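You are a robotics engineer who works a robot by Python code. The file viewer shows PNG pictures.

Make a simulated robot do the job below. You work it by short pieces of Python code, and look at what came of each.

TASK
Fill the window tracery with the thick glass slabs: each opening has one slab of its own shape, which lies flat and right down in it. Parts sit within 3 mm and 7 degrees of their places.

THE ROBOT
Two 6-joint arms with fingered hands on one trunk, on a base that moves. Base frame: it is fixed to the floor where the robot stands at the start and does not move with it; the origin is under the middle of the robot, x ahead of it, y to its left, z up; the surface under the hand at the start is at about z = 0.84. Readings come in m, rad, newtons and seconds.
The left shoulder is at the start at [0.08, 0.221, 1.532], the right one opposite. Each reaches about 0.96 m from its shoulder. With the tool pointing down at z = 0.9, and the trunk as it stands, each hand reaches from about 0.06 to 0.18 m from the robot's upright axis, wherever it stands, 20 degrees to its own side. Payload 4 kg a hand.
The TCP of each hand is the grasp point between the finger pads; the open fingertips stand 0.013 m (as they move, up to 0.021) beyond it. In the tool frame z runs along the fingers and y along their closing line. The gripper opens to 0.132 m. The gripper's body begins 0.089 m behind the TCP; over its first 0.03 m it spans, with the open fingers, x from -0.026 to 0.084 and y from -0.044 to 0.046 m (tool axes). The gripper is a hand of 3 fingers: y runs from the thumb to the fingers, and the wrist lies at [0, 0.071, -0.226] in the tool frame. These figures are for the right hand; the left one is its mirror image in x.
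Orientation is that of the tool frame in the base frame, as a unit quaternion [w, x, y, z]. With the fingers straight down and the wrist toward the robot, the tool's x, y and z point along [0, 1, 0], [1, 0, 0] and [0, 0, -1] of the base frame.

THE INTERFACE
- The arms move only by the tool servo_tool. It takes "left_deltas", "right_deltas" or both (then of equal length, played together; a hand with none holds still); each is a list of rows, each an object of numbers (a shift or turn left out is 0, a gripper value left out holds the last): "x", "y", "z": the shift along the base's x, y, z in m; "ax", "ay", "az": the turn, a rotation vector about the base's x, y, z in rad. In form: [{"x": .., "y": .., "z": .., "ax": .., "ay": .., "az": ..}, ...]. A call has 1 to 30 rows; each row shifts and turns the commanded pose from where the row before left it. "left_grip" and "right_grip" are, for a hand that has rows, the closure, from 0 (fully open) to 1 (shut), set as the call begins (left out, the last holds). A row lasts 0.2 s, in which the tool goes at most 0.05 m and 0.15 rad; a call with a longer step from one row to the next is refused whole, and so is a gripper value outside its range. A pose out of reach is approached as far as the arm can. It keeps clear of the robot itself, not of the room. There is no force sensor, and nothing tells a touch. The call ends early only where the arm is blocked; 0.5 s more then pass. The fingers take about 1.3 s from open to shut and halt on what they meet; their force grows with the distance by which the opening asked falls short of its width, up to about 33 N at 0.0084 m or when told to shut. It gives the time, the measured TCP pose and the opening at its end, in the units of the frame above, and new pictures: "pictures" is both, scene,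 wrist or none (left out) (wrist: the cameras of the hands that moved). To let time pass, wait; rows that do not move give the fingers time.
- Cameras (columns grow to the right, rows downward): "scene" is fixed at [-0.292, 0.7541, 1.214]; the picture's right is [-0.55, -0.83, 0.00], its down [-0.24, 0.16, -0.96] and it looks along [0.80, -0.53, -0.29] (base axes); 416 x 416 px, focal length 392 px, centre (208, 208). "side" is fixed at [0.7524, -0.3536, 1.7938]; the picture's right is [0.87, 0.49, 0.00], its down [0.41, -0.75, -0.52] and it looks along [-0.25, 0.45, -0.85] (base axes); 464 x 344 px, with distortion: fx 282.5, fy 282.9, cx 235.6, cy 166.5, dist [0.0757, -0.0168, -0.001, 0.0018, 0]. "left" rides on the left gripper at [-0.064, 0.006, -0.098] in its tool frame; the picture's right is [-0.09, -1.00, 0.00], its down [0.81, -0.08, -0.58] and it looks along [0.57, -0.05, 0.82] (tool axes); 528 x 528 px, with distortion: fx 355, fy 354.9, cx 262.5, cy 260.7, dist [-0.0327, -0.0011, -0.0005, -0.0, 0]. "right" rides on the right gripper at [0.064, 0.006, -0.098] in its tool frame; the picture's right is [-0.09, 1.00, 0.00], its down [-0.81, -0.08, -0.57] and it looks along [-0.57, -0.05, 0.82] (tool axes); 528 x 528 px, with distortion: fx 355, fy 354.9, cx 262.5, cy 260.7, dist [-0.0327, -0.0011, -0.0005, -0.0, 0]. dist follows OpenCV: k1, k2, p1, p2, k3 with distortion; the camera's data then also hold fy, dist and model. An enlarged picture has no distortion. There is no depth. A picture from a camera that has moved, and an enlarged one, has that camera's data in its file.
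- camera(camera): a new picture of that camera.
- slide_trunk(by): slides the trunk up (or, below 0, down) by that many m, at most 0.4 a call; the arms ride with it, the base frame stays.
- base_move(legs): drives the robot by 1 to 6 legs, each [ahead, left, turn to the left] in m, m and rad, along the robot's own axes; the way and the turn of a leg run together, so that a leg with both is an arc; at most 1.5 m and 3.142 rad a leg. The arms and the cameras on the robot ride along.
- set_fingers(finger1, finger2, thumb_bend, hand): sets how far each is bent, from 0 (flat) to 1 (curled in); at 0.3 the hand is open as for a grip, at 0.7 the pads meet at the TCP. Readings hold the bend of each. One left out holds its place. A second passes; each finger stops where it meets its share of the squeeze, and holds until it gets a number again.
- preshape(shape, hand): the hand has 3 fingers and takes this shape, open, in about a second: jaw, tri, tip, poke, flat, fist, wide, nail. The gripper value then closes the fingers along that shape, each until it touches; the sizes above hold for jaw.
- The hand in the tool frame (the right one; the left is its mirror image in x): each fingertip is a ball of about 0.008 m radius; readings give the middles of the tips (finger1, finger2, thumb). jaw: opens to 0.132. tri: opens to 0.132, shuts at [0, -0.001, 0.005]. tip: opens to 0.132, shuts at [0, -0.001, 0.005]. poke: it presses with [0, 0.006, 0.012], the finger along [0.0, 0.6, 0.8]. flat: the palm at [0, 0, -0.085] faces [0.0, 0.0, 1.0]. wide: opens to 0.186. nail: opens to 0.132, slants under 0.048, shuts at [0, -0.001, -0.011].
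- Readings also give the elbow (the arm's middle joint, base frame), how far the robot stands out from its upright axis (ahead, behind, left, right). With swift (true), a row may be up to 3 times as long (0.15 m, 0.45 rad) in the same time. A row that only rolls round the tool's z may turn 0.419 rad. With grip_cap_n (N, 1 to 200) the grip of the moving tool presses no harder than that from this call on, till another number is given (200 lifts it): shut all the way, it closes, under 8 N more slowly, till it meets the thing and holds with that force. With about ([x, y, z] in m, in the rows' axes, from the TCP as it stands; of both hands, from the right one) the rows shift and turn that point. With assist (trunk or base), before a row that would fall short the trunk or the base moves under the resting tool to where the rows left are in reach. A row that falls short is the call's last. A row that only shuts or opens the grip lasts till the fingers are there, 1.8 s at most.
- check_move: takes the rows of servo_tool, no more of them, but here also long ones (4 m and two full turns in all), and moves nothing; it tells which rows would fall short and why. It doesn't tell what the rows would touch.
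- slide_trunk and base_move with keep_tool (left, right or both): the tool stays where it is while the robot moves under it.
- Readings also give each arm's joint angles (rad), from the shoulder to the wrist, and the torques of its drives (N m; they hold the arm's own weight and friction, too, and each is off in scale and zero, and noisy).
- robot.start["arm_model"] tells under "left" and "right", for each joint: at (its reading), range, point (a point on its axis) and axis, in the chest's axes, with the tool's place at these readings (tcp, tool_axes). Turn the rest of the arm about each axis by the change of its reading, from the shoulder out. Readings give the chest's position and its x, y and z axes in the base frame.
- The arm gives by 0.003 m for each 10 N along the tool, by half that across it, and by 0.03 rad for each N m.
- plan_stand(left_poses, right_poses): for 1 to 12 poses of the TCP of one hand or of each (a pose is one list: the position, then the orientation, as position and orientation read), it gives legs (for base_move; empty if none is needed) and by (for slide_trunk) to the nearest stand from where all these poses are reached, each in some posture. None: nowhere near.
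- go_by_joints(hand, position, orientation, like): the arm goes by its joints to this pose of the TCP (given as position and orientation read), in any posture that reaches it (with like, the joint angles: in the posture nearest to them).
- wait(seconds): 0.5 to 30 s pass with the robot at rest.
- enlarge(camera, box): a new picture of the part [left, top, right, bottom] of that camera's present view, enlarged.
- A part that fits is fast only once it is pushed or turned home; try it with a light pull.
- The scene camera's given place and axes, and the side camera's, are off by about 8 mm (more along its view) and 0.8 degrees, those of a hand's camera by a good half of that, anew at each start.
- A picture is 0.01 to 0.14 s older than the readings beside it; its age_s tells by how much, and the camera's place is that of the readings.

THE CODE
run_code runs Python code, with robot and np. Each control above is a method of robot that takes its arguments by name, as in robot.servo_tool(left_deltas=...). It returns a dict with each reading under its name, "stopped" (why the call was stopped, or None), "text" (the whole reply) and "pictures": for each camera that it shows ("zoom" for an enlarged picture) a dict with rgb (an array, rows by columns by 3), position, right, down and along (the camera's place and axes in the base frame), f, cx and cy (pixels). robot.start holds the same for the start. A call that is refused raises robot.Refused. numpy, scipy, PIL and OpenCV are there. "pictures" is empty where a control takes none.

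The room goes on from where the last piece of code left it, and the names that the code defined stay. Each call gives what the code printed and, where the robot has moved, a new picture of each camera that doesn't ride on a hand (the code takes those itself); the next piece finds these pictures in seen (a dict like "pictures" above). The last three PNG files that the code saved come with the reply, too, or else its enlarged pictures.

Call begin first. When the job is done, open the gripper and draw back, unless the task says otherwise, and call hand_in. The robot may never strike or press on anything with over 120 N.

Request:
begin()

```text
The code runs in /workdir/runs/start0.
time_s: 0.0
left_position: [0.3525, 0.6956, 0.9988]
left_orientation: [0.0, 0.707, 0.707, -0.001]
left_width: 0.1319
left_shape: jaw
left_bend: [0.3, 0.3, 0.3]
left_fingertips: [[-0.0122, 0.0741, 0.0055], [0.0117, 0.0742, 0.005], [-0.0001, -0.0753, 0.004]]
left_joint angles: [0.948, 0.586, 0.0, 1.054, -0.614, -2.012, -1.11]
left_joint torques: [0.08, 20.53, 3.07, 5.76, 0.1, -0.32, 0.15]
left_elbow: [0.2195, 0.4162, 1.2389]
right_position: [0.6123, -0.0001, 0.9852]
right_orientation: [0.001, 0.707, 0.707, -0.001]
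right_width: 0.1317
right_shape: jaw
right_bend: [0.3, 0.3, 0.3]
right_fingertips: [[0.0118, 0.0741, 0.0043], [-0.0118, 0.0738, 0.0052], [0.0, -0.0748, 0.0035]]
right_joint angles: [-0.349, 0.873, 0.0, 0.496, 0.248, -2.021, 0.382]
right_joint torques: [0.19, 20.7, 0.65, 5.13, 0.26, -0.27, -0.07]
right_elbow: [0.3753, -0.1141, 1.3194]
trunk travel left (down, up): [-0.784, 0.056]
robot x, y, heading: [-0.0008, -0.0013, -0.001]
stands out: [0.748, 0.29, 0.751, 0.31]
chest position: [0.0049, 0.0024, 1.5308]
chest axes: [[1.0, 0.0, -0.003], [0.0, 1.0, -0.0019], [0.003, 0.0019, 1.0]]
at 0 s; pictures: scene, side
```

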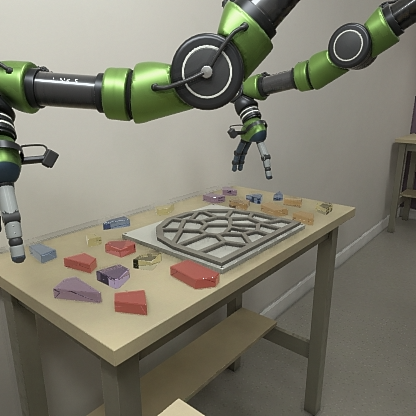

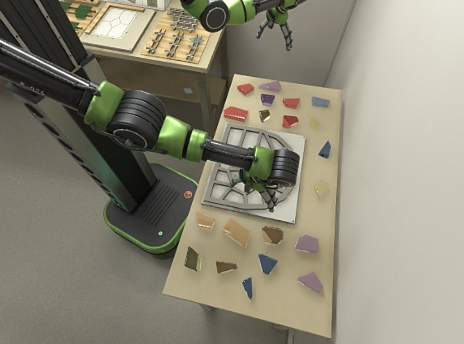

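```python
import numpy as np, cv2, json
from PIL import Image
print(robot.start.keys())
print(json.dumps(robot.start["arm_model"],default=str)[:3000])
for k,v in robot.start['pictures'].items():
    print(k,{a:b for a,b in v.items() if a!='rgb'})
r=robot.enlarge(camera='side',box=[160,60,360,200]); Image.fromarray(r['pictures']['zoom']['rgb']).save('a.png')
print({a:b for a,b in r['pictures']['zoom'].items() if a!='rgb'}, r['pictures']['zoom']['rgb'].shape)
r=robot.enlarge(camera='side',box=[150,190,350,340]); Image.fromarray(r['pictures']['zoom']['rgb']).save('b.png')
r=robot.camera(camera='right'); Image.fromarray(r['pictures']['right']['rgb']).save('c.png')
print(r['text'])
print({a:b for a,b in r['pictures']['right'].items() if a!='rgb'})
```

```text
dict_keys(['stopped', 'text', 'time_s', 'left_position', 'left_orientation', 'left_width', 'left_shape', 'left_bend', 'left_fingertips', 'left_joint angles', 'left_joint torques', 'left_elbow', 'right_position', 'right_orientation', 'right_width', 'right_shape', 'right_bend', 'right_fingertips', 'right_joint angles', 'right_joint torques', 'right_elbow', 'trunk travel left (down, up)', 'robot x, y, heading', 'stands out', 'chest position', 'chest axes', 'pictures', 'arm_model'])
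{"left": {"at": [0.94754, 0.58643, 0.0, 1.05435, -0.61383, -2.01149, -1.10951], "range": [[-1.8675, 1.8675], [-1.15192, 2.16421], [0.0, 0.0], [0.03491, 2.56563], [-2.86234, 2.86234], [-2.00713, 2.00713], [-3.00197, 3.00197]], "point": [[0.0752, 0.2177, 0.1044], [0.0755, 0.2179, 0.0008], [0.1121, 0.2686, -0.0927], [0.2159, 0.4126, -0.2898], [0.2813, 0.5035, -0.3196], [0.4166, 0.6918, -0.3026], [0.3719, 0.6919, -0.3565]], "axis": [[-0.003, -0.0019, 1.0], [0.812, -0.5837, 0.0013], [0.0, 0.0, 0.0], [0.812, -0.5837, 0.0013], [-0.5821, -0.8098, -0.0731], [0.6889, -0.4434, -0.5734], [0.639, -0.0019, 0.7692]], "slides": [false, false, false, false, false, false, false], "tcp": [0.347, 0.6924, -0.5286], "tool_axes": [[-0.0002, 1.0, 0.0027], [1.0, 0.0002, 0.0049], [0.0049, 0.0027, -1.0]]}, "right": {"at": [-0.34924, 0.87197, 0.0, 0.49585, 0.24696, -2.02144, 0.38135], "range": [[-1.8675, 1.8675], [-1.15192, 2.16421], [0.0, 0.0], [0.03491, 2.56563], [-2.86234, 2.86234], [-2.00713, 2.00713], [-3.00197, 3.00197]], "point": [[0.0752, -0.224, 0.1035], [0.0755, -0.2238, -0.0001], [0.1566, -0.1942, -0.0721], [0.3688, -0.1167, -0.2112], [0.4625, -0.0826, -0.2701], [0.6767, -0.0045, -0.3161], [0.6319, -0.0044, -0.37]], "axis": [[0.003, 0.0019, -1.0], [0.3423, -0.9396, -0.0008], [0.0, 0.0, 0.0], [0.3423, -0.9396, -0.0008], [0.9209, 0.3356, -0.1982], [0.2863, -0.9275, -0.2404], [-0.6392, 0.002, -0.769]], "slides": [false, false, false, false, false, false, false], "tcp": [0.607, -0.0039, -0.5421], "tool_axes": [[0.0, 1.0, 0.0026], [1.0, 0.0, 0.0046], [0.0046, 0.0026, -1.0]]}}
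scene {'position': array([-0.292 ,  0.7541,  1.214 ]), 'right': array([-0.5543, -0.8323,  0.    ]), 'down': array([-0.2408,  0.1604, -0.9572]), 'along': array([ 0.7967, -0.5306, -0.2893]), 'f': 391.7, 'cx': 208.0, 'cy': 208.0, 'age_s': 0.066}
right {'position': array([0.6188, 0.0636, 1.0842]), 'right': array([ 0.9957, -0.0931, -0.0014]), 'down': array([-0.0753, -0.8139,  0.576 ]), 'along': array([-0.0548, -0.5734, -0.8174]), 'f': 355.0, 'cx': 262.5, 'cy': 260.7, 'fy': 354.9, 'dist': array([-0.0327, -0.0011, -0.0005, -0.    ,  0.    ]), 'model': 'radial', 'age_s': 0.022}
left {'position': array([0.359 , 0.6339, 1.098 ]), 'right': array([-9.958e-01, -9.210e-02,  5.000e-04]), 'down': array([-0.075 ,  0.815 ,  0.5746]), 'along': array([-0.0533,  0.5722, -0.8184]), 'f': 355.0, 'cx': 262.5, 'cy': 260.7, 'fy': 354.9, 'dist': array([-0.0327, -0.0011, -0.0005, -0.    ,  0.    ]), 'model': 'radial', 'age_s': 0.034}
side {'position': array([ 0.7524, -0.3536,  1.7938]), 'right': array([0.8744, 0.4851, 0.    ]), 'down': array([ 0.4144, -0.7469, -0.52  ]), 'along': array([-0.2522,  0.4547, -0.8542]), 'f': 282.5, 'cx': 235.6, 'cy': 166.5, 'fy': 282.9, 'dist': array([ 0.0757, -0.0168, -0.001 ,  0.0018,  0.    ]), 'model': 'radial', 'age_s': 0.073}
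{'position': array([ 0.7524, -0.3536,  1.7938]), 'right': array([0.8744, 0.4851, 0.    ]), 'down': array([ 0.4144, -0.7469, -0.52  ]), 'along': array([-0.2522,  0.4547, -0.8542]), 'f': 663.4, 'cx': 176.6, 'cy': 258.0, 'age_s': 0.073} (348, 464, 3)
taken
{'position': array([0.6188, 0.0636, 1.0842]), 'right': array([ 0.9957, -0.0931, -0.0014]), 'down': array([-0.0753, -0.8139,  0.576 ]), 'along': array([-0.0548, -0.5734, -0.8174]), 'f': 355.0, 'cx': 262.5, 'cy': 260.7, 'fy': 354.9, 'dist': array([-0.0327, -0.0011, -0.0005, -0.    ,  0.    ]), 'model': 'radial', 'age_s': 0.022}
at 0 s; pictures: a.png, b.png, c.png
```

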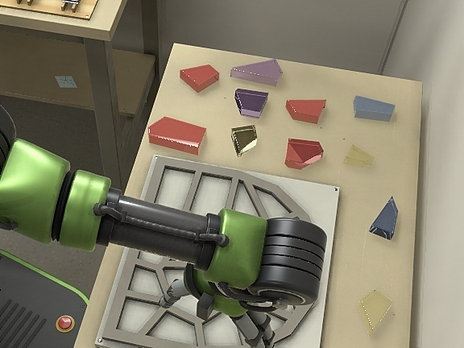

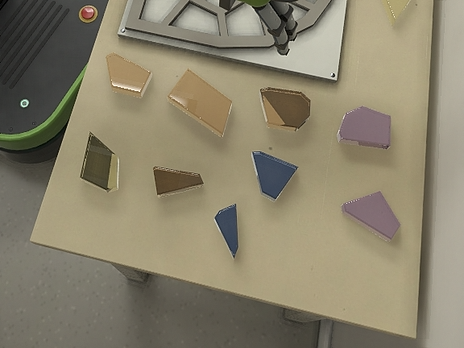

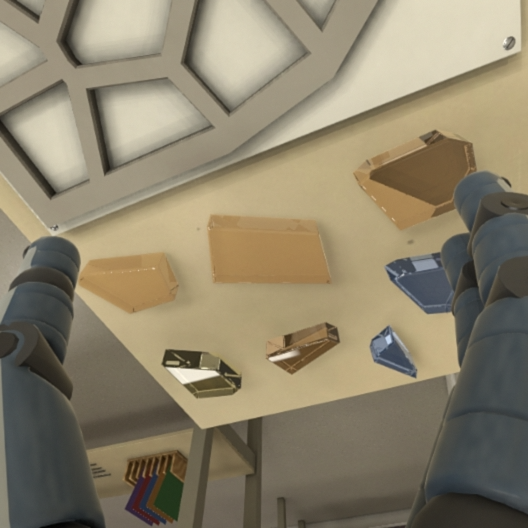

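```python
import time,os,pickle
lib = r'''
import numpy as np, cv2, pickle, time
from PIL import Image, ImageDraw
from scipy.spatial.transform import Rotation as Rot
def camR(p):
    R=np.array([p['right'],p['down'],p['along']],float).T
    u,s,vt=np.linalg.svd(R); return u@vt
def Kof(p):
    return np.array([[p['f'],0,p['cx']],[0,p.get('fy',p['f']),p['cy']],[0,0,1.]])
def proj(p,P):
    P=np.asarray(P,float); sh=P.shape[:-1]
    Q=(P.reshape(-1,3)-np.asarray(p['position']))@camR(p)
    z=np.maximum(Q[:,2],1e-4)
    x=Q[:,0]/z;y=Q[:,1]/z
    d=p.get('dist')
    if d is not None:
        r2=np.minimum(x*x+y*y,3.0)
        k=1+d[0]*r2+d[1]*r2*r2+d[4]*r2**3
        x,y=x*k+2*d[2]*x*y+d[3]*(r2+2*x*x), y*k+d[2]*(r2+2*y*y)+2*d[3]*x*y
    return np.stack([p['f']*x+p['cx'],p.get('fy',p['f'])*y+p['cy']],-1).reshape(sh+(2,))
def rays(p,uv):
    uv=np.asarray(uv,float).reshape(-1,1,2)
    d=p.get('dist')
    n=cv2.undistortPoints(uv,Kof(p),None if d is None else np.asarray(d,float)).reshape(-1,2)
    v=np.c_[n,np.ones(len(n))]@camR(p).T
    return v/np.linalg.norm(v,axis=1,keepdims=True)
def back(p,uv,z):
    v=rays(p,uv); o=np.asarray(p['position'])
    return o+v*((z-o[2])/v[:,2])[:,None]
def q2R(q): return Rot.from_quat([q[1],q[2],q[3],q[0]]).as_matrix()
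def R2q(R):
    q=Rot.from_matrix(R).as_quat(); return [float(q[3]),float(q[0]),float(q[1]),float(q[2])]
def save(a,n): Image.fromarray(np.ascontiguousarray(a)).save(n)
def ortho(p,x0,x1,y0,y1,z,res):
    # picture: right=+x, up=+y
    xs=x0+(np.arange(int(round((x1-x0)/res)))+0.5)*res; ys=y1-(np.arange(int(round((y1-y0)/res)))+0.5)*res
    X,Y=np.meshgrid(xs,ys)
    uv=proj(p,np.stack([X,Y,np.full_like(X,z)],-1)).astype(np.float32)
    return cv2.remap(p['rgb'],uv[...,0],uv[...,1],cv2.INTER_CUBIC)
def grid(im,x0,x1,y0,y1,res,step=0.1):
    im=im.copy()
    for x in np.arange(np.ceil(x0/step-1e-9)*step,x1,step):
        u=int((x-x0)/res); cv2.line(im,(u,0),(u,8),(0,255,255),1); cv2.putText(im,'%.2f'%x,(u+2,18),0,0.4,(0,255,255),1)
        for y in np.arange(np.ceil(y0/step-1e-9)*step,y1,step):
            v=int((y1-y)/res); cv2.drawMarker(im,(u,v),(0,255,255),cv2.MARKER_CROSS,6,1)
    for y in np.arange(np.ceil(y0/step-1e-9)*step,y1,step):
        v=int((y1-y)/res); cv2.putText(im,'%.2f'%y,(2,v-2),0,0.4,(0,255,255),1)
    return im
'''
open('lib.py','w').write(lib); exec(lib)
p=robot.start['pictures']['side']
im=ortho(p,0.0,1.1,-0.55,0.8,0.84,0.0013)
save(grid(im,0.0,1.1,-0.55,0.8,0.0013),'a.png')
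r=robot.camera(camera='left'); save(r['pictures']['left']['rgb'],'c.png')
print(os.cpu_count())
```

```text
2
at 0 s; pictures: a.png, c.png
```

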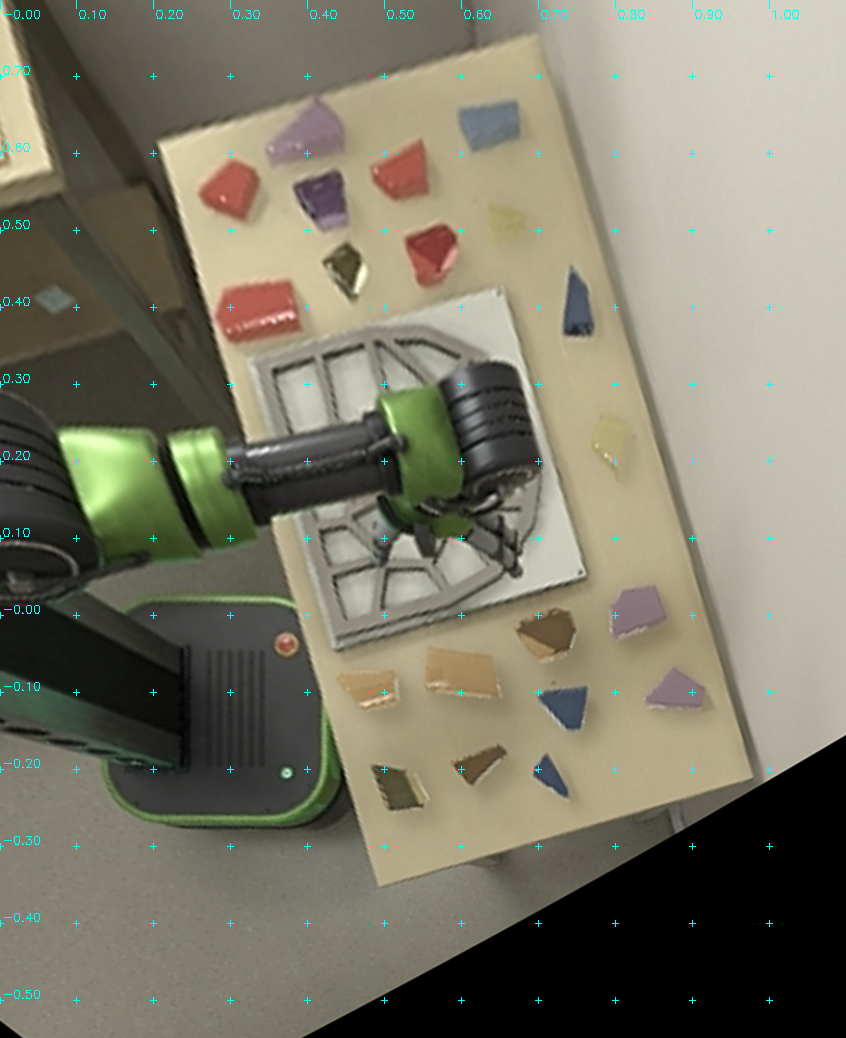

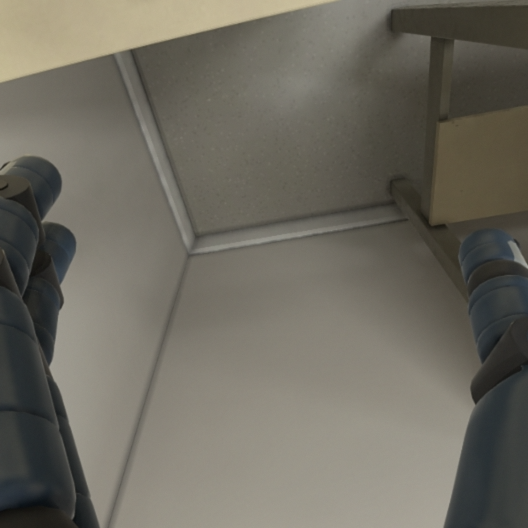

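```python
lib2 = r'''
from scipy.optimize import least_squares
AM=robot.start['arm_model']
JI=[0,1,3,4,5,6]
def _rot(a,t):
    K=np.array([[0,-a[2],a[1]],[a[2],0,-a[0]],[-a[1],a[0],0]])
    return np.eye(3)+np.sin(t)*K+(1-np.cos(t))*K@K
_AM={}
for h in AM:
    m=AM[h]
    ax=np.array(m['axis'])[JI]; ax/=np.linalg.norm(ax,axis=1,keepdims=True)
    T=np.array(m['tool_axes']).T; u,s,vt=np.linalg.svd(T)
    _AM[h]=dict(at=np.array(m['at'])[JI],ax=ax,pt=np.array(m['point'])[JI],tcp=np.array(m['tcp']),T=u@vt,rng=np.array(m['range'])[JI])
def fk(h,q,full=False):
    m=_AM[h]; R=np.eye(3); t=np.zeros(3); pts=[];axs=[]
    for i in range(6):
        pts.append(R@m['pt'][i]+t); axs.append(R@m['ax'][i])
        Ri=_rot(m['ax'][i],q[i]-m['at'][i]); ti=m['pt'][i]-Ri@m['pt'][i]
        t=R@ti+t; R=R@Ri
    p=R@m['tcp']+t
    if full: return p,R@m['T'],np.array(pts),np.array(axs)
    return p,R@m['T']
def ik1(h,p,R,q0,it=40):
    q=np.array(q0,float)
    for k in range(it):
        pp,RR,pts,axs=fk(h,q,True)
        e=np.r_[p-pp,0.3*Rot.from_matrix(R@RR.T).as_rotvec()]
        if np.linalg.norm(e)<1e-5: return q
        J=np.vstack([np.cross(axs,pp-pts).T,0.3*axs.T])
        dq=np.linalg.solve(J.T@J+1e-5*np.eye(6),J.T@e)
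        n=np.abs(dq).max()
        if n>0.5: dq*=0.5/n
        q=q+dq
    return None
def margin(h,q):
    r=_AM[h]['rng']; return np.minimum(q-r[:,0],r[:,1]-q)
def Rdown(yaw):
    # yaw: direction of tool y in base frame
    y=np.array([np.cos(yaw),np.sin(yaw),0]); z=np.array([0,0,-1.]); return np.array([np.cross(y,z),y,z]).T
def ikall(h,p,R):
    # closed form style: wrist centre by numeric 3-joint, both wrist branches
    m=_AM[h]; wt=m['T'].T@(m['pt'][4]-m['tcp']); w=p+R@wt
    s=m['pt'][1]; d=w-s; 
    L1=np.linalg.norm(m['pt'][2]-s); L2=np.linalg.norm(m['pt'][4]-m['pt'][2])
    if np.linalg.norm(d)>L1+L2: return []
    az=np.arctan2(d[1],d[0]); q0=np.array([az if h=='left' else -az,0.9,1.0,0,0,0])
    out=[]
    for a,b,c in [(0,-1,0),(0,1,0),(1.5,-1,1.5),(-1.5,-1,-1.5),(1.5,-1,-1.5),(-1.5,-1,1.5)]:
        q0[3:]=a,b,c
        q=ik1(h,p,R,q0)
        if q is not None:
            q=(q+np.pi)%(2*np.pi)-np.pi
            if q[2]>0.03:
                out.append(q); break
    if not out: return []
    q=out[0].copy(); q[3]+=np.pi; q[4]=-q[4]; q[5]+=np.pi
    q=ik1(h,p,R,q)
    if q is not None: out.append((q+np.pi)%(2*np.pi)-np.pi)
    return out
'''
open('lib2.py','w').write(lib2); exec(lib2)
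for h in _AM:
    m=_AM[h]; print(np.linalg.norm(m['pt'][2]-m['pt'][1]),np.linalg.norm(m['pt'][4]-m['pt'][2]), m['T'].T@(m['pt'][4]-m['tcp']), m['T'].T@m['ax'][5])
np.set_printoptions(precision=4,suppress=True,linewidth=160)
for cz in [1.53,1.35,1.2]:
  print('chest',cz)
  for yaw in range(0,360,30):
    s=ikall('right',np.array([0.55,0.1,0.86-cz]),Rdown(np.radians(yaw)))
    print(yaw,[ (np.round(q,2).tolist(),round(margin('right',q).min(),2)) for q in s])
r=robot.enlarge(camera='scene',box=[0,170,380,416]); save(r['pictures']['zoom']['rgb'],'a.png')
r=robot.enlarge(camera='scene',box=[30,220,230,330]); save(r['pictures']['zoom']['rgb'],'b.png')
r=robot.enlarge(camera='scene',box=[120,180,320,290]); save(r['pictures']['zoom']['rgb'],'c.png')
```

```text
0.3769198986522203 0.3440886077742185 [-4.29827512e-06  7.07064907e-02 -2.25657068e-01] [ 4.44127877e-05  6.42763347e-01 -7.66064800e-01]
0.3769065003419283 0.3440861229401732 [-1.28229720e-05  7.07388517e-02 -2.25677790e-01] [ 4.44361681e-06 -6.42749356e-01  7.66076540e-01]
chest 1.53
0 []
30 []
60 []
90 []
120 []
150 [([-0.72, 0.58, 0.63, -0.75, -1.09, -1.59], np.float64(0.6)), ([-0.72, 0.58, 0.63, 2.39, 1.09, 1.56], np.float64(0.47))]
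180 [([-0.68, 0.44, 0.87, -0.58, -0.83, -2.17], np.float64(0.83)), ([-0.68, 0.44, 0.87, 2.56, 0.83, 0.97], np.float64(0.3))]
210 [([-0.61, 0.39, 0.96, -0.09, -0.65, -3.0], np.float64(-0.0)), ([-0.61, 0.39, 0.96, 3.05, 0.65, 0.14], np.float64(-0.19))]
240 [([-0.54, 0.42, 0.91, 0.47, -0.76, 2.38], np.float64(0.62)), ([-0.54, 0.42, 0.91, -2.67, 0.76, -0.76], np.float64(0.19))]
270 [([-0.49, 0.53, 0.72, 0.73, -1.02, 1.74], np.float64(0.69)), ([-0.49, 0.53, 0.72, -2.41, 1.02, -1.4], np.float64(0.45))]
300 []
330 []
chest 1.35
0 [([-0.54, 0.78, 0.83, 0.42, -2.19, 0.68], np.float64(-0.18)), ([-0.54, 0.78, 0.83, -2.73, 2.19, -2.46], np.float64(-0.19))]
30 [([-0.59, 0.83, 0.73, 0.06, -2.26, 0.09], np.float64(-0.25)), ([-0.59, 0.83, 0.73, -3.09, 2.26, -3.05], np.float64(-0.25))]
60 [([-0.65, 0.8, 0.79, -0.32, -2.22, -0.51], np.float64(-0.22)), ([-0.65, 0.8, 0.79, 2.82, 2.22, 2.63], np.float64(-0.22))]
90 [([-0.69, 0.71, 0.96, -0.6, -2.08, -1.06], np.float64(-0.07)), ([-0.69, 0.71, 0.96, 2.54, 2.08, 2.08], np.float64(-0.07))]
120 [([-0.72, 0.59, 1.16, -0.71, -1.84, -1.54], np.float64(0.17)), ([-0.72, 0.59, 1.16, 2.43, 1.84, 1.6], np.float64(0.17))]
150 [([-0.72, 0.48, 1.35, -0.65, -1.56, -1.99], np.float64(0.44)), ([-0.72, 0.48, 1.35, 2.49, 1.56, 1.15], np.float64(0.37))]
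180 [([-0.68, 0.39, 1.48, -0.43, -1.32, -2.48], np.float64(0.52)), ([-0.68, 0.39, 1.48, 2.71, 1.32, 0.66], np.float64(0.15))]
210 [([-0.61, 0.36, 1.54, -0.06, -1.2, -3.05], np.float64(-0.05)), ([-0.61, 0.36, 1.54, 3.08, 1.2, 0.09], np.float64(-0.22))]
240 [([-0.54, 0.38, 1.5, 0.33, -1.27, 2.64], np.float64(0.37)), ([-0.54, 0.38, 1.5, -2.81, 1.27, -0.51], np.float64(0.05))]
270 [([-0.49, 0.45, 1.39, 0.61, -1.49, 2.12], np.float64(0.52)), ([-0.49, 0.45, 1.39, -2.54, 1.49, -1.02], np.float64(0.33))]
300 [([-0.48, 0.56, 1.22, 0.71, -1.76, 1.67], np.float64(0.25)), ([-0.48, 0.56, 1.22, -2.43, 1.76, -1.47], np.float64(0.25))]
330 [([-0.49, 0.67, 1.02, 0.65, -2.01, 1.21], np.float64(-0.01)), ([-0.49, 0.67, 1.02, -2.49, 2.02, -1.93], np.float64(-0.01))]
chest 1.2
0 [([-0.54, 0.85, 1.14, 0.61, -2.53, 0.94], np.float64(-0.52)), ([-0.54, 0.85, 1.14, -2.54, 2.53, -2.2], np.float64(-0.52))]
30 [([-0.59, 0.88, 1.07, 0.09, -2.65, 0.13], np.float64(-0.65)), ([-0.59, 0.88, 1.07, -3.05, 2.65, -3.01], np.float64(-0.65))]
60 [([-0.65, 0.86, 1.11, -0.49, -2.58, -0.74], np.float64(-0.57)), ([-0.65, 0.86, 1.11, 2.65, 2.58, 2.4], np.float64(-0.57))]
90 [([-0.69, 0.79, 1.24, -0.78, -2.36, -1.36], np.float64(-0.36)), ([-0.69, 0.79, 1.24, 2.36, 2.36, 1.78], np.float64(-0.36))]
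120 [([-0.72, 0.7, 1.41, -0.82, -2.1, -1.81], np.float64(-0.1)), ([-0.72, 0.7, 1.41, 2.32, 2.1, 1.33], np.float64(-0.1))]
150 [([-0.72, 0.61, 1.58, -0.68, -1.85, -2.22], np.float64(0.15)), ([-0.72, 0.61, 1.58, 2.46, 1.85, 0.92], np.float64(0.15))]
180 [([-0.68, 0.55, 1.7, -0.42, -1.66, -2.63], np.float64(0.34)), ([-0.68, 0.55, 1.7, 2.73, 1.66, 0.51], np.float64(0.14))]
210 [([-0.61, 0.52, 1.76, -0.06, -1.58, -3.08], np.float64(-0.07)), ([-0.61, 0.51, 1.76, 3.09, 1.58, 0.07], np.float64(-0.22))]
240 [([-0.54, 0.53, 1.73, 0.32, -1.63, 2.76], np.float64(0.25)), ([-0.54, 0.53, 1.73, -2.82, 1.63, -0.39], np.float64(0.04))]
270 [([-0.49, 0.59, 1.62, 0.62, -1.79, 2.33], np.float64(0.22)), ([-0.49, 0.59, 1.62, -2.52, 1.79, -0.81], np.float64(0.22))]
300 [([-0.48, 0.68, 1.46, 0.8, -2.03, 1.93], np.float64(-0.02)), ([-0.48, 0.68, 1.46, -2.34, 2.03, -1.21], np.float64(-0.02))]
330 [([-0.49, 0.77, 1.29, 0.81, -2.29, 1.5], np.float64(-0.28)), ([-0.49, 0.77, 1.29, -2.33, 2.29, -1.64], np.float64(-0.28))]
at 0 s; pictures: a.png, b.png, c.png
```

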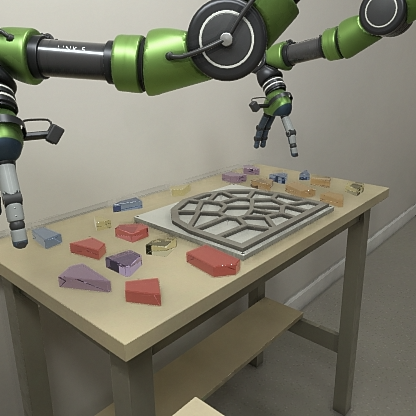

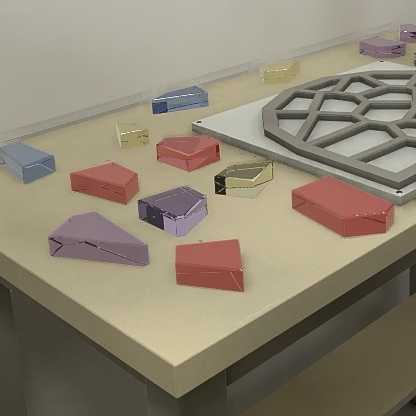

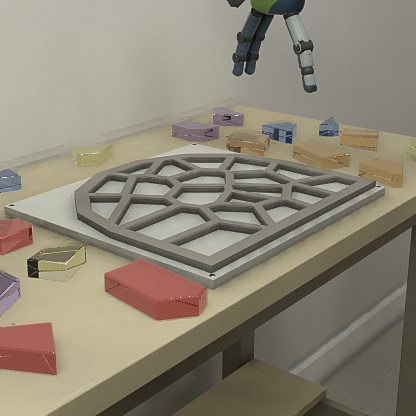

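```python
lib3 = r'''
ST={}
def upd(r):
    for k,v in r.items():
        if k not in('pictures','text'): ST[k]=v
    if r.get('stopped'): print('STOPPED:',r['stopped'])
    return r
def pose(h): return np.array(ST[h+'_position']),q2R(ST[h+'_orientation'])
def joints(h): return np.array(ST[h+'_joint angles'])[JI]
def chest():
    R=np.array(ST['chest axes']).T; u,s,vt=np.linalg.svd(R); return np.array(ST['chest position']),u@vt
def toC(p,R,dz=0):
    c,Rc=chest(); return Rc.T@(p-c-np.array([0,0,dz])),Rc.T@R
def yawof(R): return np.arctan2(R[1,1],R[0,1])
def interp(p0,R0,p1,R1,ds=0.035,da=0.11,rv=None):
    if rv is None: rv=Rot.from_matrix(R1@R0.T).as_rotvec()
    n=int(max(1,np.ceil(np.linalg.norm(p1-p0)/ds),np.ceil(np.linalg.norm(rv)/da)))
    return [(p0+(p1-p0)*k/n,Rot.from_rotvec(rv*k/n).as_matrix()@R0) for k in range(1,n+1)]
def simpath(h,path,q0=None,dz=0):
    q=joints(h) if q0 is None else q0; c,Rc=chest(); mm=9; ez=9; jump=0
    for i,(p,R) in enumerate(path):
        q2=ik1(h,*toC(p,R,dz),q)
        if q2 is None: return dict(ok=False,i=i,why='reach',q=q)
        jump=max(jump,np.abs(q2-q).max()); q=q2
        m=margin(h,q)
        if i>0 or len(path)==1:
            if m.min()<mm: mm=m.min(); wj=(i,int(m.argmin()))
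        ez=min(ez,(Rc@fk(h,q,True)[2][2]+c)[2]+dz)
    return dict(ok=bool(mm>0.0 and ez>0.97 and jump<0.7),margin=round(float(mm),3),wj=wj,elbow=round(float(ez),3),jump=round(float(jump),2),q=q)
def rows(p0,R0,path):
    out=[]
    for p,R in path:
        d=p-p0; a=Rot.from_matrix(R@R0.T).as_rotvec()
        out.append(dict(x=float(d[0]),y=float(d[1]),z=float(d[2]),ax=float(a[0]),ay=float(a[1]),az=float(a[2]))); p0,R0=p,R
    return out
def send(h,rw,**kw):
    r=None
    for i in range(0,len(rw),30):
        r=upd(robot.servo_tool(**{h+'_deltas':rw[i:i+30]},**kw))
        if r['stopped']: raise RuntimeError('stopped: '+str(r['stopped'])+'\n'+r['text'])
    return r
def goto(h,p,R=None,ds=0.035,da=0.11,rv=None,force=False,fine=0,**kw):
    p0,R0=pose(h); p=np.array(p,float)
    if R is None: R=R0
    path=interp(p0,R0,p,R,ds,da,rv); s=simpath(h,path)
    if not s['ok'] and not force: raise RuntimeError('bad path '+str(s))
    r=send(h,rows(p0,R0,path),**kw)
    for k in range(fine):
        e=perr(h,p,R)
        if np.linalg.norm(e[:3])<0.0004 and np.linalg.norm(e[3:])<0.004: break
        r=send(h,rows(*pose(h),[(p,R)]))
    return r
def perr(h,p,R):
    p0,R0=pose(h); return np.r_[p0-p,Rot.from_matrix(R0@R.T).as_rotvec()]
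def grip(h,v,n=1,**kw):
    return send(h,[dict(x=0.)]*n,**{h+'_grip':float(v)},**kw)
'''
open('lib3.py','w').write(lib3); exec(lib3)
upd(robot.start)
D=np.radians
for h,p,yaw in [('left',[0.38,0.48,1.05],-90),('right',[0.55,-0.15,1.05],-120)]:
    p0,R0=pose(h)
    print(h,simpath(h,interp(p0,R0,np.array(p),Rdown(D(yaw)))))
    print(h,simpath(h,interp(p0,R0,p0,Rdown(D(yaw)))))
    print(robot.check_move(**{h+'_deltas':rows(p0,R0,interp(p0,R0,np.array(p),Rdown(D(yaw))))})['text'])
```

```text
left {'ok': True, 'margin': 0.024, 'wj': (1, 4), 'elbow': 1.155, 'jump': 0.1, 'q': array([ 0.5628, -0.0163,  2.0547, -0.5753, -1.6099, -2.2849])}
left {'ok': True, 'margin': 0.095, 'wj': (1, 4), 'elbow': 1.183, 'jump': 0.11, 'q': array([ 0.9788,  0.2967,  1.5041, -0.3921, -1.2188, -2.5242])}
every row is in reach
left fingertips at the last pose, as now bent (base frame): [[0.367, 0.405, 1.046], [0.391, 0.405, 1.046], [0.379, 0.554, 1.046]]
right {'ok': False, 'margin': -0.081, 'wj': (3, 4), 'elbow': 1.17, 'jump': 0.12, 'q': array([-0.0234,  0.187 ,  1.8078,  0.5811, -1.5812,  2.2492])}
right {'ok': True, 'margin': 0.027, 'wj': (1, 4), 'elbow': 1.199, 'jump': 0.11, 'q': array([-0.3118,  0.3904,  1.3266,  0.4804, -1.2024,  2.35  ])}
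right hand would fall short: row 1, 2, 3, 4, 5, 6, 7, 8, 9, 10, 11 (row 1: joint 5 at its end (1 is at the shoulder); short by 0.008 m and 0.087 rad; another posture of the arm reaches the last pose; with assist the robot looks for a place from which the rows are in reach)
right fingertips at the last pose, as now bent (base frame): [[0.522, -0.222, 1.046], [0.501, -0.21, 1.046], [0.586, -0.087, 1.047]]
at 0 s; pictures: scene, side
```

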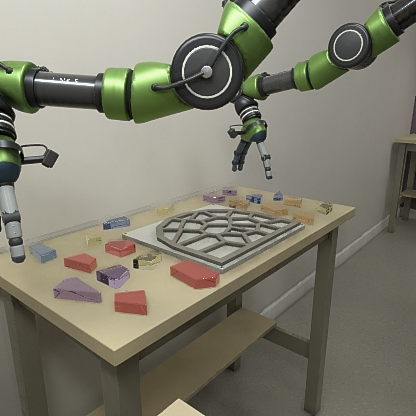

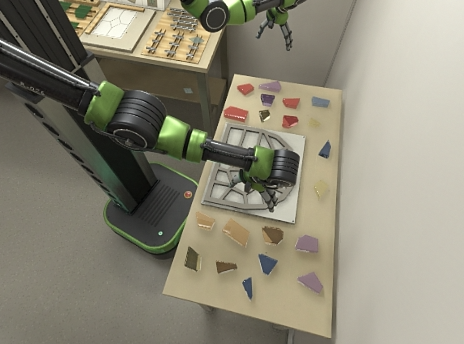

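```python
r=goto('right',pose('right')[0],Rdown(D(-120)))
print(r['text'])
r=goto('right',[0.52,-0.33,1.05],Rdown(D(-140)))
r=goto('left',pose('left')[0],Rdown(D(-90)))
r=goto('left',[0.42,0.50,1.05],Rdown(D(-100)))
print(r['text'])
for h in ['left','right']:
    c,Rc=chest(); p,R=fk(h,joints(h)); print(h,perr(h,Rc@p+c,Rc@R))
```

```text
time_s: 4.6
left_position: [0.3525, 0.6951, 0.9984]
left_orientation: [0.0, 0.707, 0.707, -0.001]
left_width: 0.1319
left_shape: jaw
left_bend: [0.3, 0.3, 0.3]
left_fingertips: [[-0.0122, 0.0741, 0.0055], [0.0117, 0.0742, 0.005], [-0.0001, -0.0753, 0.004]]
left_joint angles: [0.946, 0.588, 0.0, 1.049, -0.614, -2.011, -1.108]
left_joint torques: [0.22, 20.93, 2.98, 5.58, 0.11, -0.3, 0.18]
left_elbow: [0.2204, 0.4134, 1.2413]
right_position: [0.6118, -0.0003, 0.9853]
right_orientation: [0.001, 0.966, -0.259, 0.0]
right_width: 0.1317
right_shape: jaw
right_bend: [0.3, 0.3, 0.3]
right_fingertips: [[0.0118, 0.0741, 0.0043], [-0.0118, 0.0738, 0.0052], [0.0, -0.0748, 0.0035]]
right_joint angles: [-0.309, 0.382, 0.0, 1.346, 0.476, -1.213, 2.356]
right_joint torques: [0.01, 14.67, 0.21, 6.49, 0.44, 0.6, -0.04]
right_elbow: [0.2468, -0.1704, 1.1985]
right joints allow a turn about the tool's z of: [0.524, -5.411]
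trunk travel left (down, up): [-0.784, 0.056]
robot x, y, heading: [-0.0008, -0.0013, -0.001]
stands out: [0.691, 0.29, 0.75, 0.308]
chest position: [0.0036, 0.002, 1.5319]
chest axes: [[1.0, 0.0, -0.0025], [0.0, 1.0, -0.0017], [0.0025, 0.0017, 1.0]]
time_s: 13.8
left_position: [0.4202, 0.501, 1.0488]
left_orientation: [-0.001, 0.996, -0.087, -0.003]
left_width: 0.1319
left_shape: jaw
left_bend: [0.3, 0.3, 0.3]
left_fingertips: [[-0.0122, 0.0741, 0.0055], [0.0117, 0.0742, 0.005], [-0.0001, -0.0753, 0.004]]
left_joint angles: [0.572, 0.07, 0.0, 1.951, -0.496, -1.515, -2.419]
left_joint torques: [0.79, 12.28, 3.15, 5.71, 0.25, 0.36, 0.18]
left_elbow: [0.1334, 0.2555, 1.1635]
right_position: [0.5194, -0.3311, 1.0514]
right_orientation: [-0.001, 0.906, -0.423, 0.0]
right_width: 0.1317
right_shape: jaw
right_bend: [0.3, 0.3, 0.3]
right_fingertips: [[0.0118, 0.0741, 0.0043], [-0.0118, 0.0738, 0.0052], [0.0, -0.0748, 0.0035]]
right_joint angles: [0.386, 0.136, 0.0, 1.878, 0.607, -1.627, 2.213]
right_joint torques: [0.25, 10.74, 0.4, 6.01, 0.39, 0.54, -0.05]
right_elbow: [0.1601, -0.253, 1.1639]
left joints allow a turn about the tool's z of: [0.524, -0.873]
trunk travel left (down, up): [-0.784, 0.056]
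robot x, y, heading: [-0.0008, -0.0013, -0.001]
stands out: [0.592, 0.29, 0.588, 0.438]
chest position: [0.0028, -0.0003, 1.5308]
chest axes: [[1.0, 0.0, -0.0019], [0.0, 1.0, 0.0], [0.0019, 0.0, 1.0]]
left [ 0.0037  0.0025 -0.0011  0.0003  0.0019 -0.0022]
right [ 0.0028  0.0022  0.0001 -0.0007  0.0021 -0.0025]
at 14 s; pictures: scene, side
```

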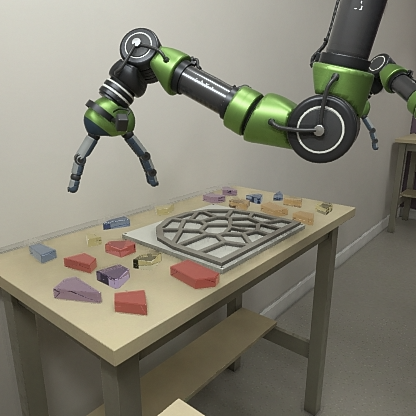

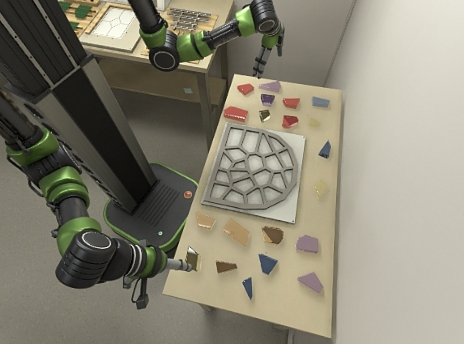

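```python
def tiles(cam,boxes):
    return [robot.enlarge(camera=cam,box=[int(v) for v in b])['pictures']['zoom'] for b in boxes]
def mosaic(ps,x0,x1,y0,y1,z,res):
    xs=x0+(np.arange(int(round((x1-x0)/res)))+0.5)*res; ys=y1-(np.arange(int(round((y1-y0)/res)))+0.5)*res
    X,Y=np.meshgrid(xs,ys); P=np.stack([X,Y,np.full_like(X,z)],-1)
    out=np.zeros(X.shape+(3,),np.uint8); best=np.zeros(X.shape)
    for p in ps:
        uv=proj(p,P).astype(np.float32); H,W=p['rgb'].shape[:2]
        d=np.minimum(np.minimum(uv[...,0],W-1-uv[...,0]),np.minimum(uv[...,1],H-1-uv[...,1]))
        im=cv2.remap(p['rgb'],uv[...,0],uv[...,1],cv2.INTER_CUBIC); m=d>best; out[m]=im[m]; best[m]=d[m]
    return out
t0=time.time()
SIDE_BOXES=[[x,y,x+96,y+72] for x in (170,250) for y in (65,125,185,245)]
side0=tiles('side',SIDE_BOXES)
print(time.time()-t0)
im=mosaic(side0,0.2,1.0,-0.35,0.75,0.84,0.001)
save(grid(im,0.2,1.0,-0.35,0.75,0.001),'a.png')
im=mosaic(side0,0.3,0.8,-0.08,0.45,0.845,0.0006)
save(grid(im,0.3,0.8,-0.08,0.45,0.0006),'b.png')
pickle.dump(side0,open('side0.pkl','wb'))
```

```text
6.668875455856323
at 14 s; pictures: a.png, b.png
```

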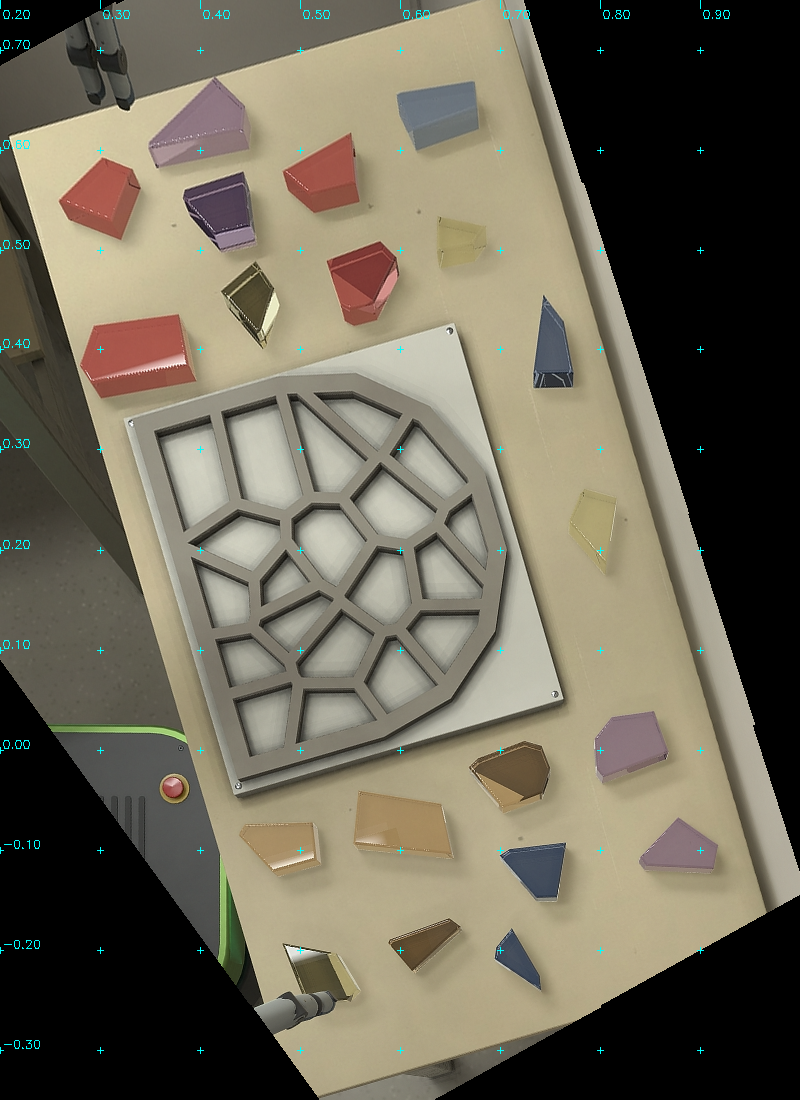

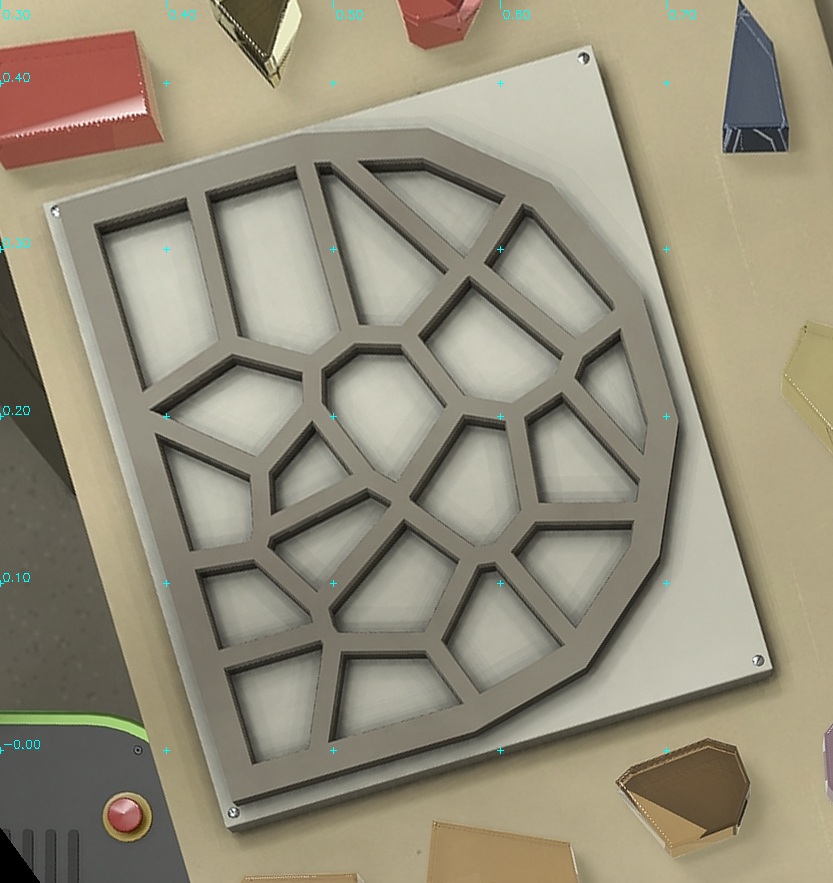

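```python
r=upd(robot.base_move(legs=[[0,0,0.29],[0.05,0.02,0]]))
print(r['text'])
```

```text
time_s: 16.6
left_position: [0.3008, 0.6335, 1.0493]
left_orientation: [0.0, 0.998, 0.058, -0.002]
left_width: 0.1319
left_shape: jaw
left_bend: [0.3, 0.3, 0.3]
left_fingertips: [[-0.0122, 0.0741, 0.0055], [0.0117, 0.0742, 0.005], [-0.0001, -0.0753, 0.004]]
left_joint angles: [0.574, 0.07, 0.0, 1.955, -0.494, -1.515, -2.421]
left_joint torques: [-0.44, 12.27, 2.99, 5.71, 0.08, 0.35, 0.22]
left_elbow: [0.0974, 0.3153, 1.1588]
right_position: [0.6352, -0.1363, 1.0522]
right_orientation: [-0.001, 0.958, -0.286, 0.001]
right_width: 0.1317
right_shape: jaw
right_bend: [0.3, 0.3, 0.3]
right_fingertips: [[0.0118, 0.0741, 0.0043], [-0.0118, 0.0738, 0.0052], [0.0, -0.0748, 0.0035]]
right_joint angles: [0.387, 0.134, 0.0, 1.881, 0.607, -1.627, 2.213]
right_joint torques: [0.43, 11.01, 0.48, 5.14, 0.35, 0.56, -0.04]
right_elbow: [0.2694, -0.1657, 1.1663]
trunk travel left (down, up): [-0.784, 0.056]
robot x, y, heading: [0.0418, 0.0318, 0.286]
stands out: [0.59, 0.29, 0.588, 0.438]
chest position: [0.0446, 0.0338, 1.5308]
chest axes: [[0.9582, 0.2861, -0.0008], [-0.2861, 0.9582, 0.0002], [0.0008, 0.0001, 1.0]]
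at 17 s; pictures: scene, side
```

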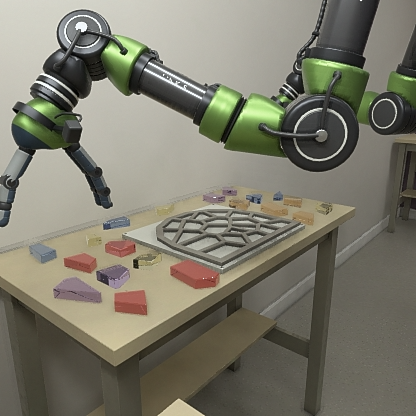

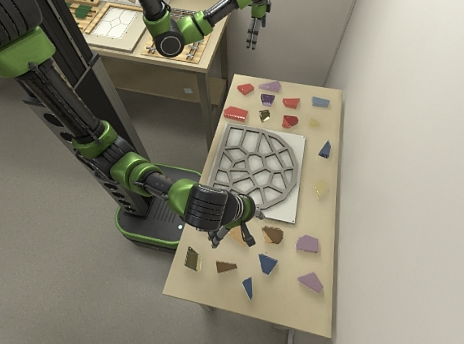

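```python
CAM0={}
for h in ['left','right']:
    p=robot.camera(camera=h)['pictures'][h]; tp,tR=pose(h)
    CAM0[h]=(tR.T@(p['position']-tp), tR.T@camR(p)); print(CAM0[h])
    p=robot.start['pictures'][h]; tp=np.array(robot.start[h+'_position']); tR=q2R(robot.start[h+'_orientation']); print(tR.T@(p['position']-tp), tR.T@camR(p))
print(ST['right_orientation'])
def viewpose(h,cpos,look,yaw):
    cpos=np.array(cpos,float); a=np.array(look,float)-cpos; a/=np.linalg.norm(a)
    t,Rc=CAM0[h]; R0=Rdown(yaw); a0=R0@Rc[:,2]
    ax=np.cross(a0,a); ang=np.arctan2(np.linalg.norm(ax),a0@a)
    R=Rot.from_rotvec(ax/np.linalg.norm(ax)*ang).as_matrix()@R0
    return cpos-R@t,R
p,R=viewpose('right',[0.54,0.17,1.17],[0.54,0.17,0.84],D(-80))
print(p,simpath('right',interp(*pose('right'),p,R)))
goto('right',p,R)
r=upd(robot.preshape(shape='wide',hand='right'))
r=robot.camera(camera='right'); save(r['pictures']['right']['rgb'],'a.png')
```

```text
(array([-0.0648,  0.0063, -0.0994]), array([[-0.0928,  0.8137,  0.5738],
       [-0.9957, -0.076 , -0.0533],
       [ 0.0002, -0.5763,  0.8172]]))
[-0.0618  0.0064 -0.0991] [[-0.092   0.8142  0.5733]
 [-0.9958 -0.0759 -0.0522]
 [ 0.001  -0.5757  0.8177]]
(array([ 0.062 ,  0.0066, -0.0975]), array([[-0.0939, -0.8148, -0.572 ],
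       [ 0.9956, -0.0766, -0.0543],
       [ 0.0004, -0.5746,  0.8184]]))
[ 0.0634  0.0065 -0.0992] [[-0.0931 -0.8156 -0.5711]
 [ 0.9957 -0.0753 -0.0548]
 [ 0.0017 -0.5737  0.819 ]]
[-0.001, 0.958, -0.286, 0.001]
[0.545  0.1711 1.0544] {'ok': True, 'margin': 0.469, 'wj': (1, 4), 'elbow': 1.154, 'jump': 0.1, 'q': array([-0.5031, -0.0557,  1.9947,  0.2543, -1.1316,  1.9541])}
at 21 s; pictures: scene, side, a.png
```

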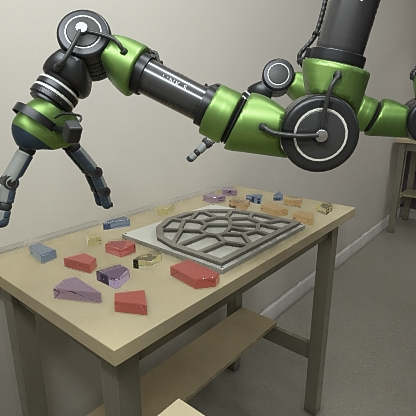

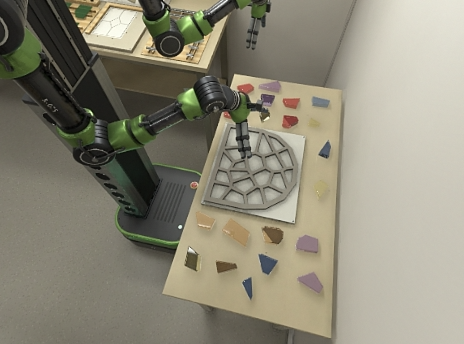

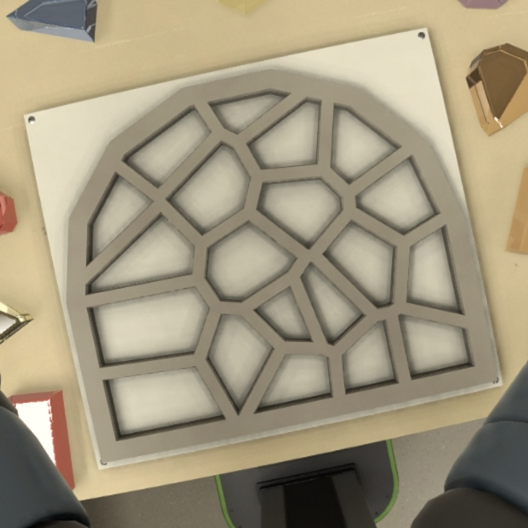

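```python
import copy
VIEWS=[]
def shot(h,n=2,tag='',boxes=None):
    full=robot.camera(camera=h)['pictures'][h]
    if boxes is None:
        boxes=[]
        if n>1:
            s=528//n
            for i in range(n):
                for j in range(n):
                    x=min(max(0,i*s-4),528-s-8); y=min(max(0,j*s-4),528-s-8); boxes.append([x,y,x+s+8,y+s+8])
    v=dict(h=h,full=full,tiles=tiles(h,boxes),st=copy.deepcopy(ST),tag=tag)
    VIEWS.append(v); return v
v=shot('right',3,'tr')
for t in v['tiles'][:2]: print({a:b for a,b in t.items() if a!='rgb'},t['rgb'].shape)
print({a:b for a,b in v['full'].items() if a!='rgb'})
im=mosaic(v['tiles'],0.3,0.8,-0.08,0.45,0.845,0.0005)
save(grid(im,0.3,0.8,-0.08,0.45,0.0005),'b.png')
save(v['tiles'][4]['rgb'],'a.png')
```

```text
{'position': array([0.5395, 0.1712, 1.1709]), 'right': array([ 0.0773, -0.997 ,  0.003 ]), 'down': array([-0.997 , -0.0773,  0.0033]), 'along': array([-0.0031, -0.0032, -1.    ]), 'f': 963.8, 'cx': 741.6, 'cy': 736.5, 'age_s': 0.032} (528, 528, 3)
{'position': array([0.5395, 0.1712, 1.1709]), 'right': array([ 0.0773, -0.997 ,  0.003 ]), 'down': array([-0.997 , -0.0773,  0.0033]), 'along': array([-0.0031, -0.0032, -1.    ]), 'f': 987.7, 'cx': 746.7, 'cy': 254.2, 'age_s': 0.032} (528, 528, 3)
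{'position': array([0.5395, 0.1712, 1.1709]), 'right': array([ 0.0773, -0.997 ,  0.003 ]), 'down': array([-0.997 , -0.0773,  0.0033]), 'along': array([-0.0031, -0.0032, -1.    ]), 'f': 355.0, 'cx': 262.5, 'cy': 260.7, 'fy': 354.9, 'dist': array([-0.0327, -0.0011, -0.0005, -0.    ,  0.    ]), 'model': 'radial', 'age_s': 0.032}
at 21 s; pictures: b.png, a.png
```

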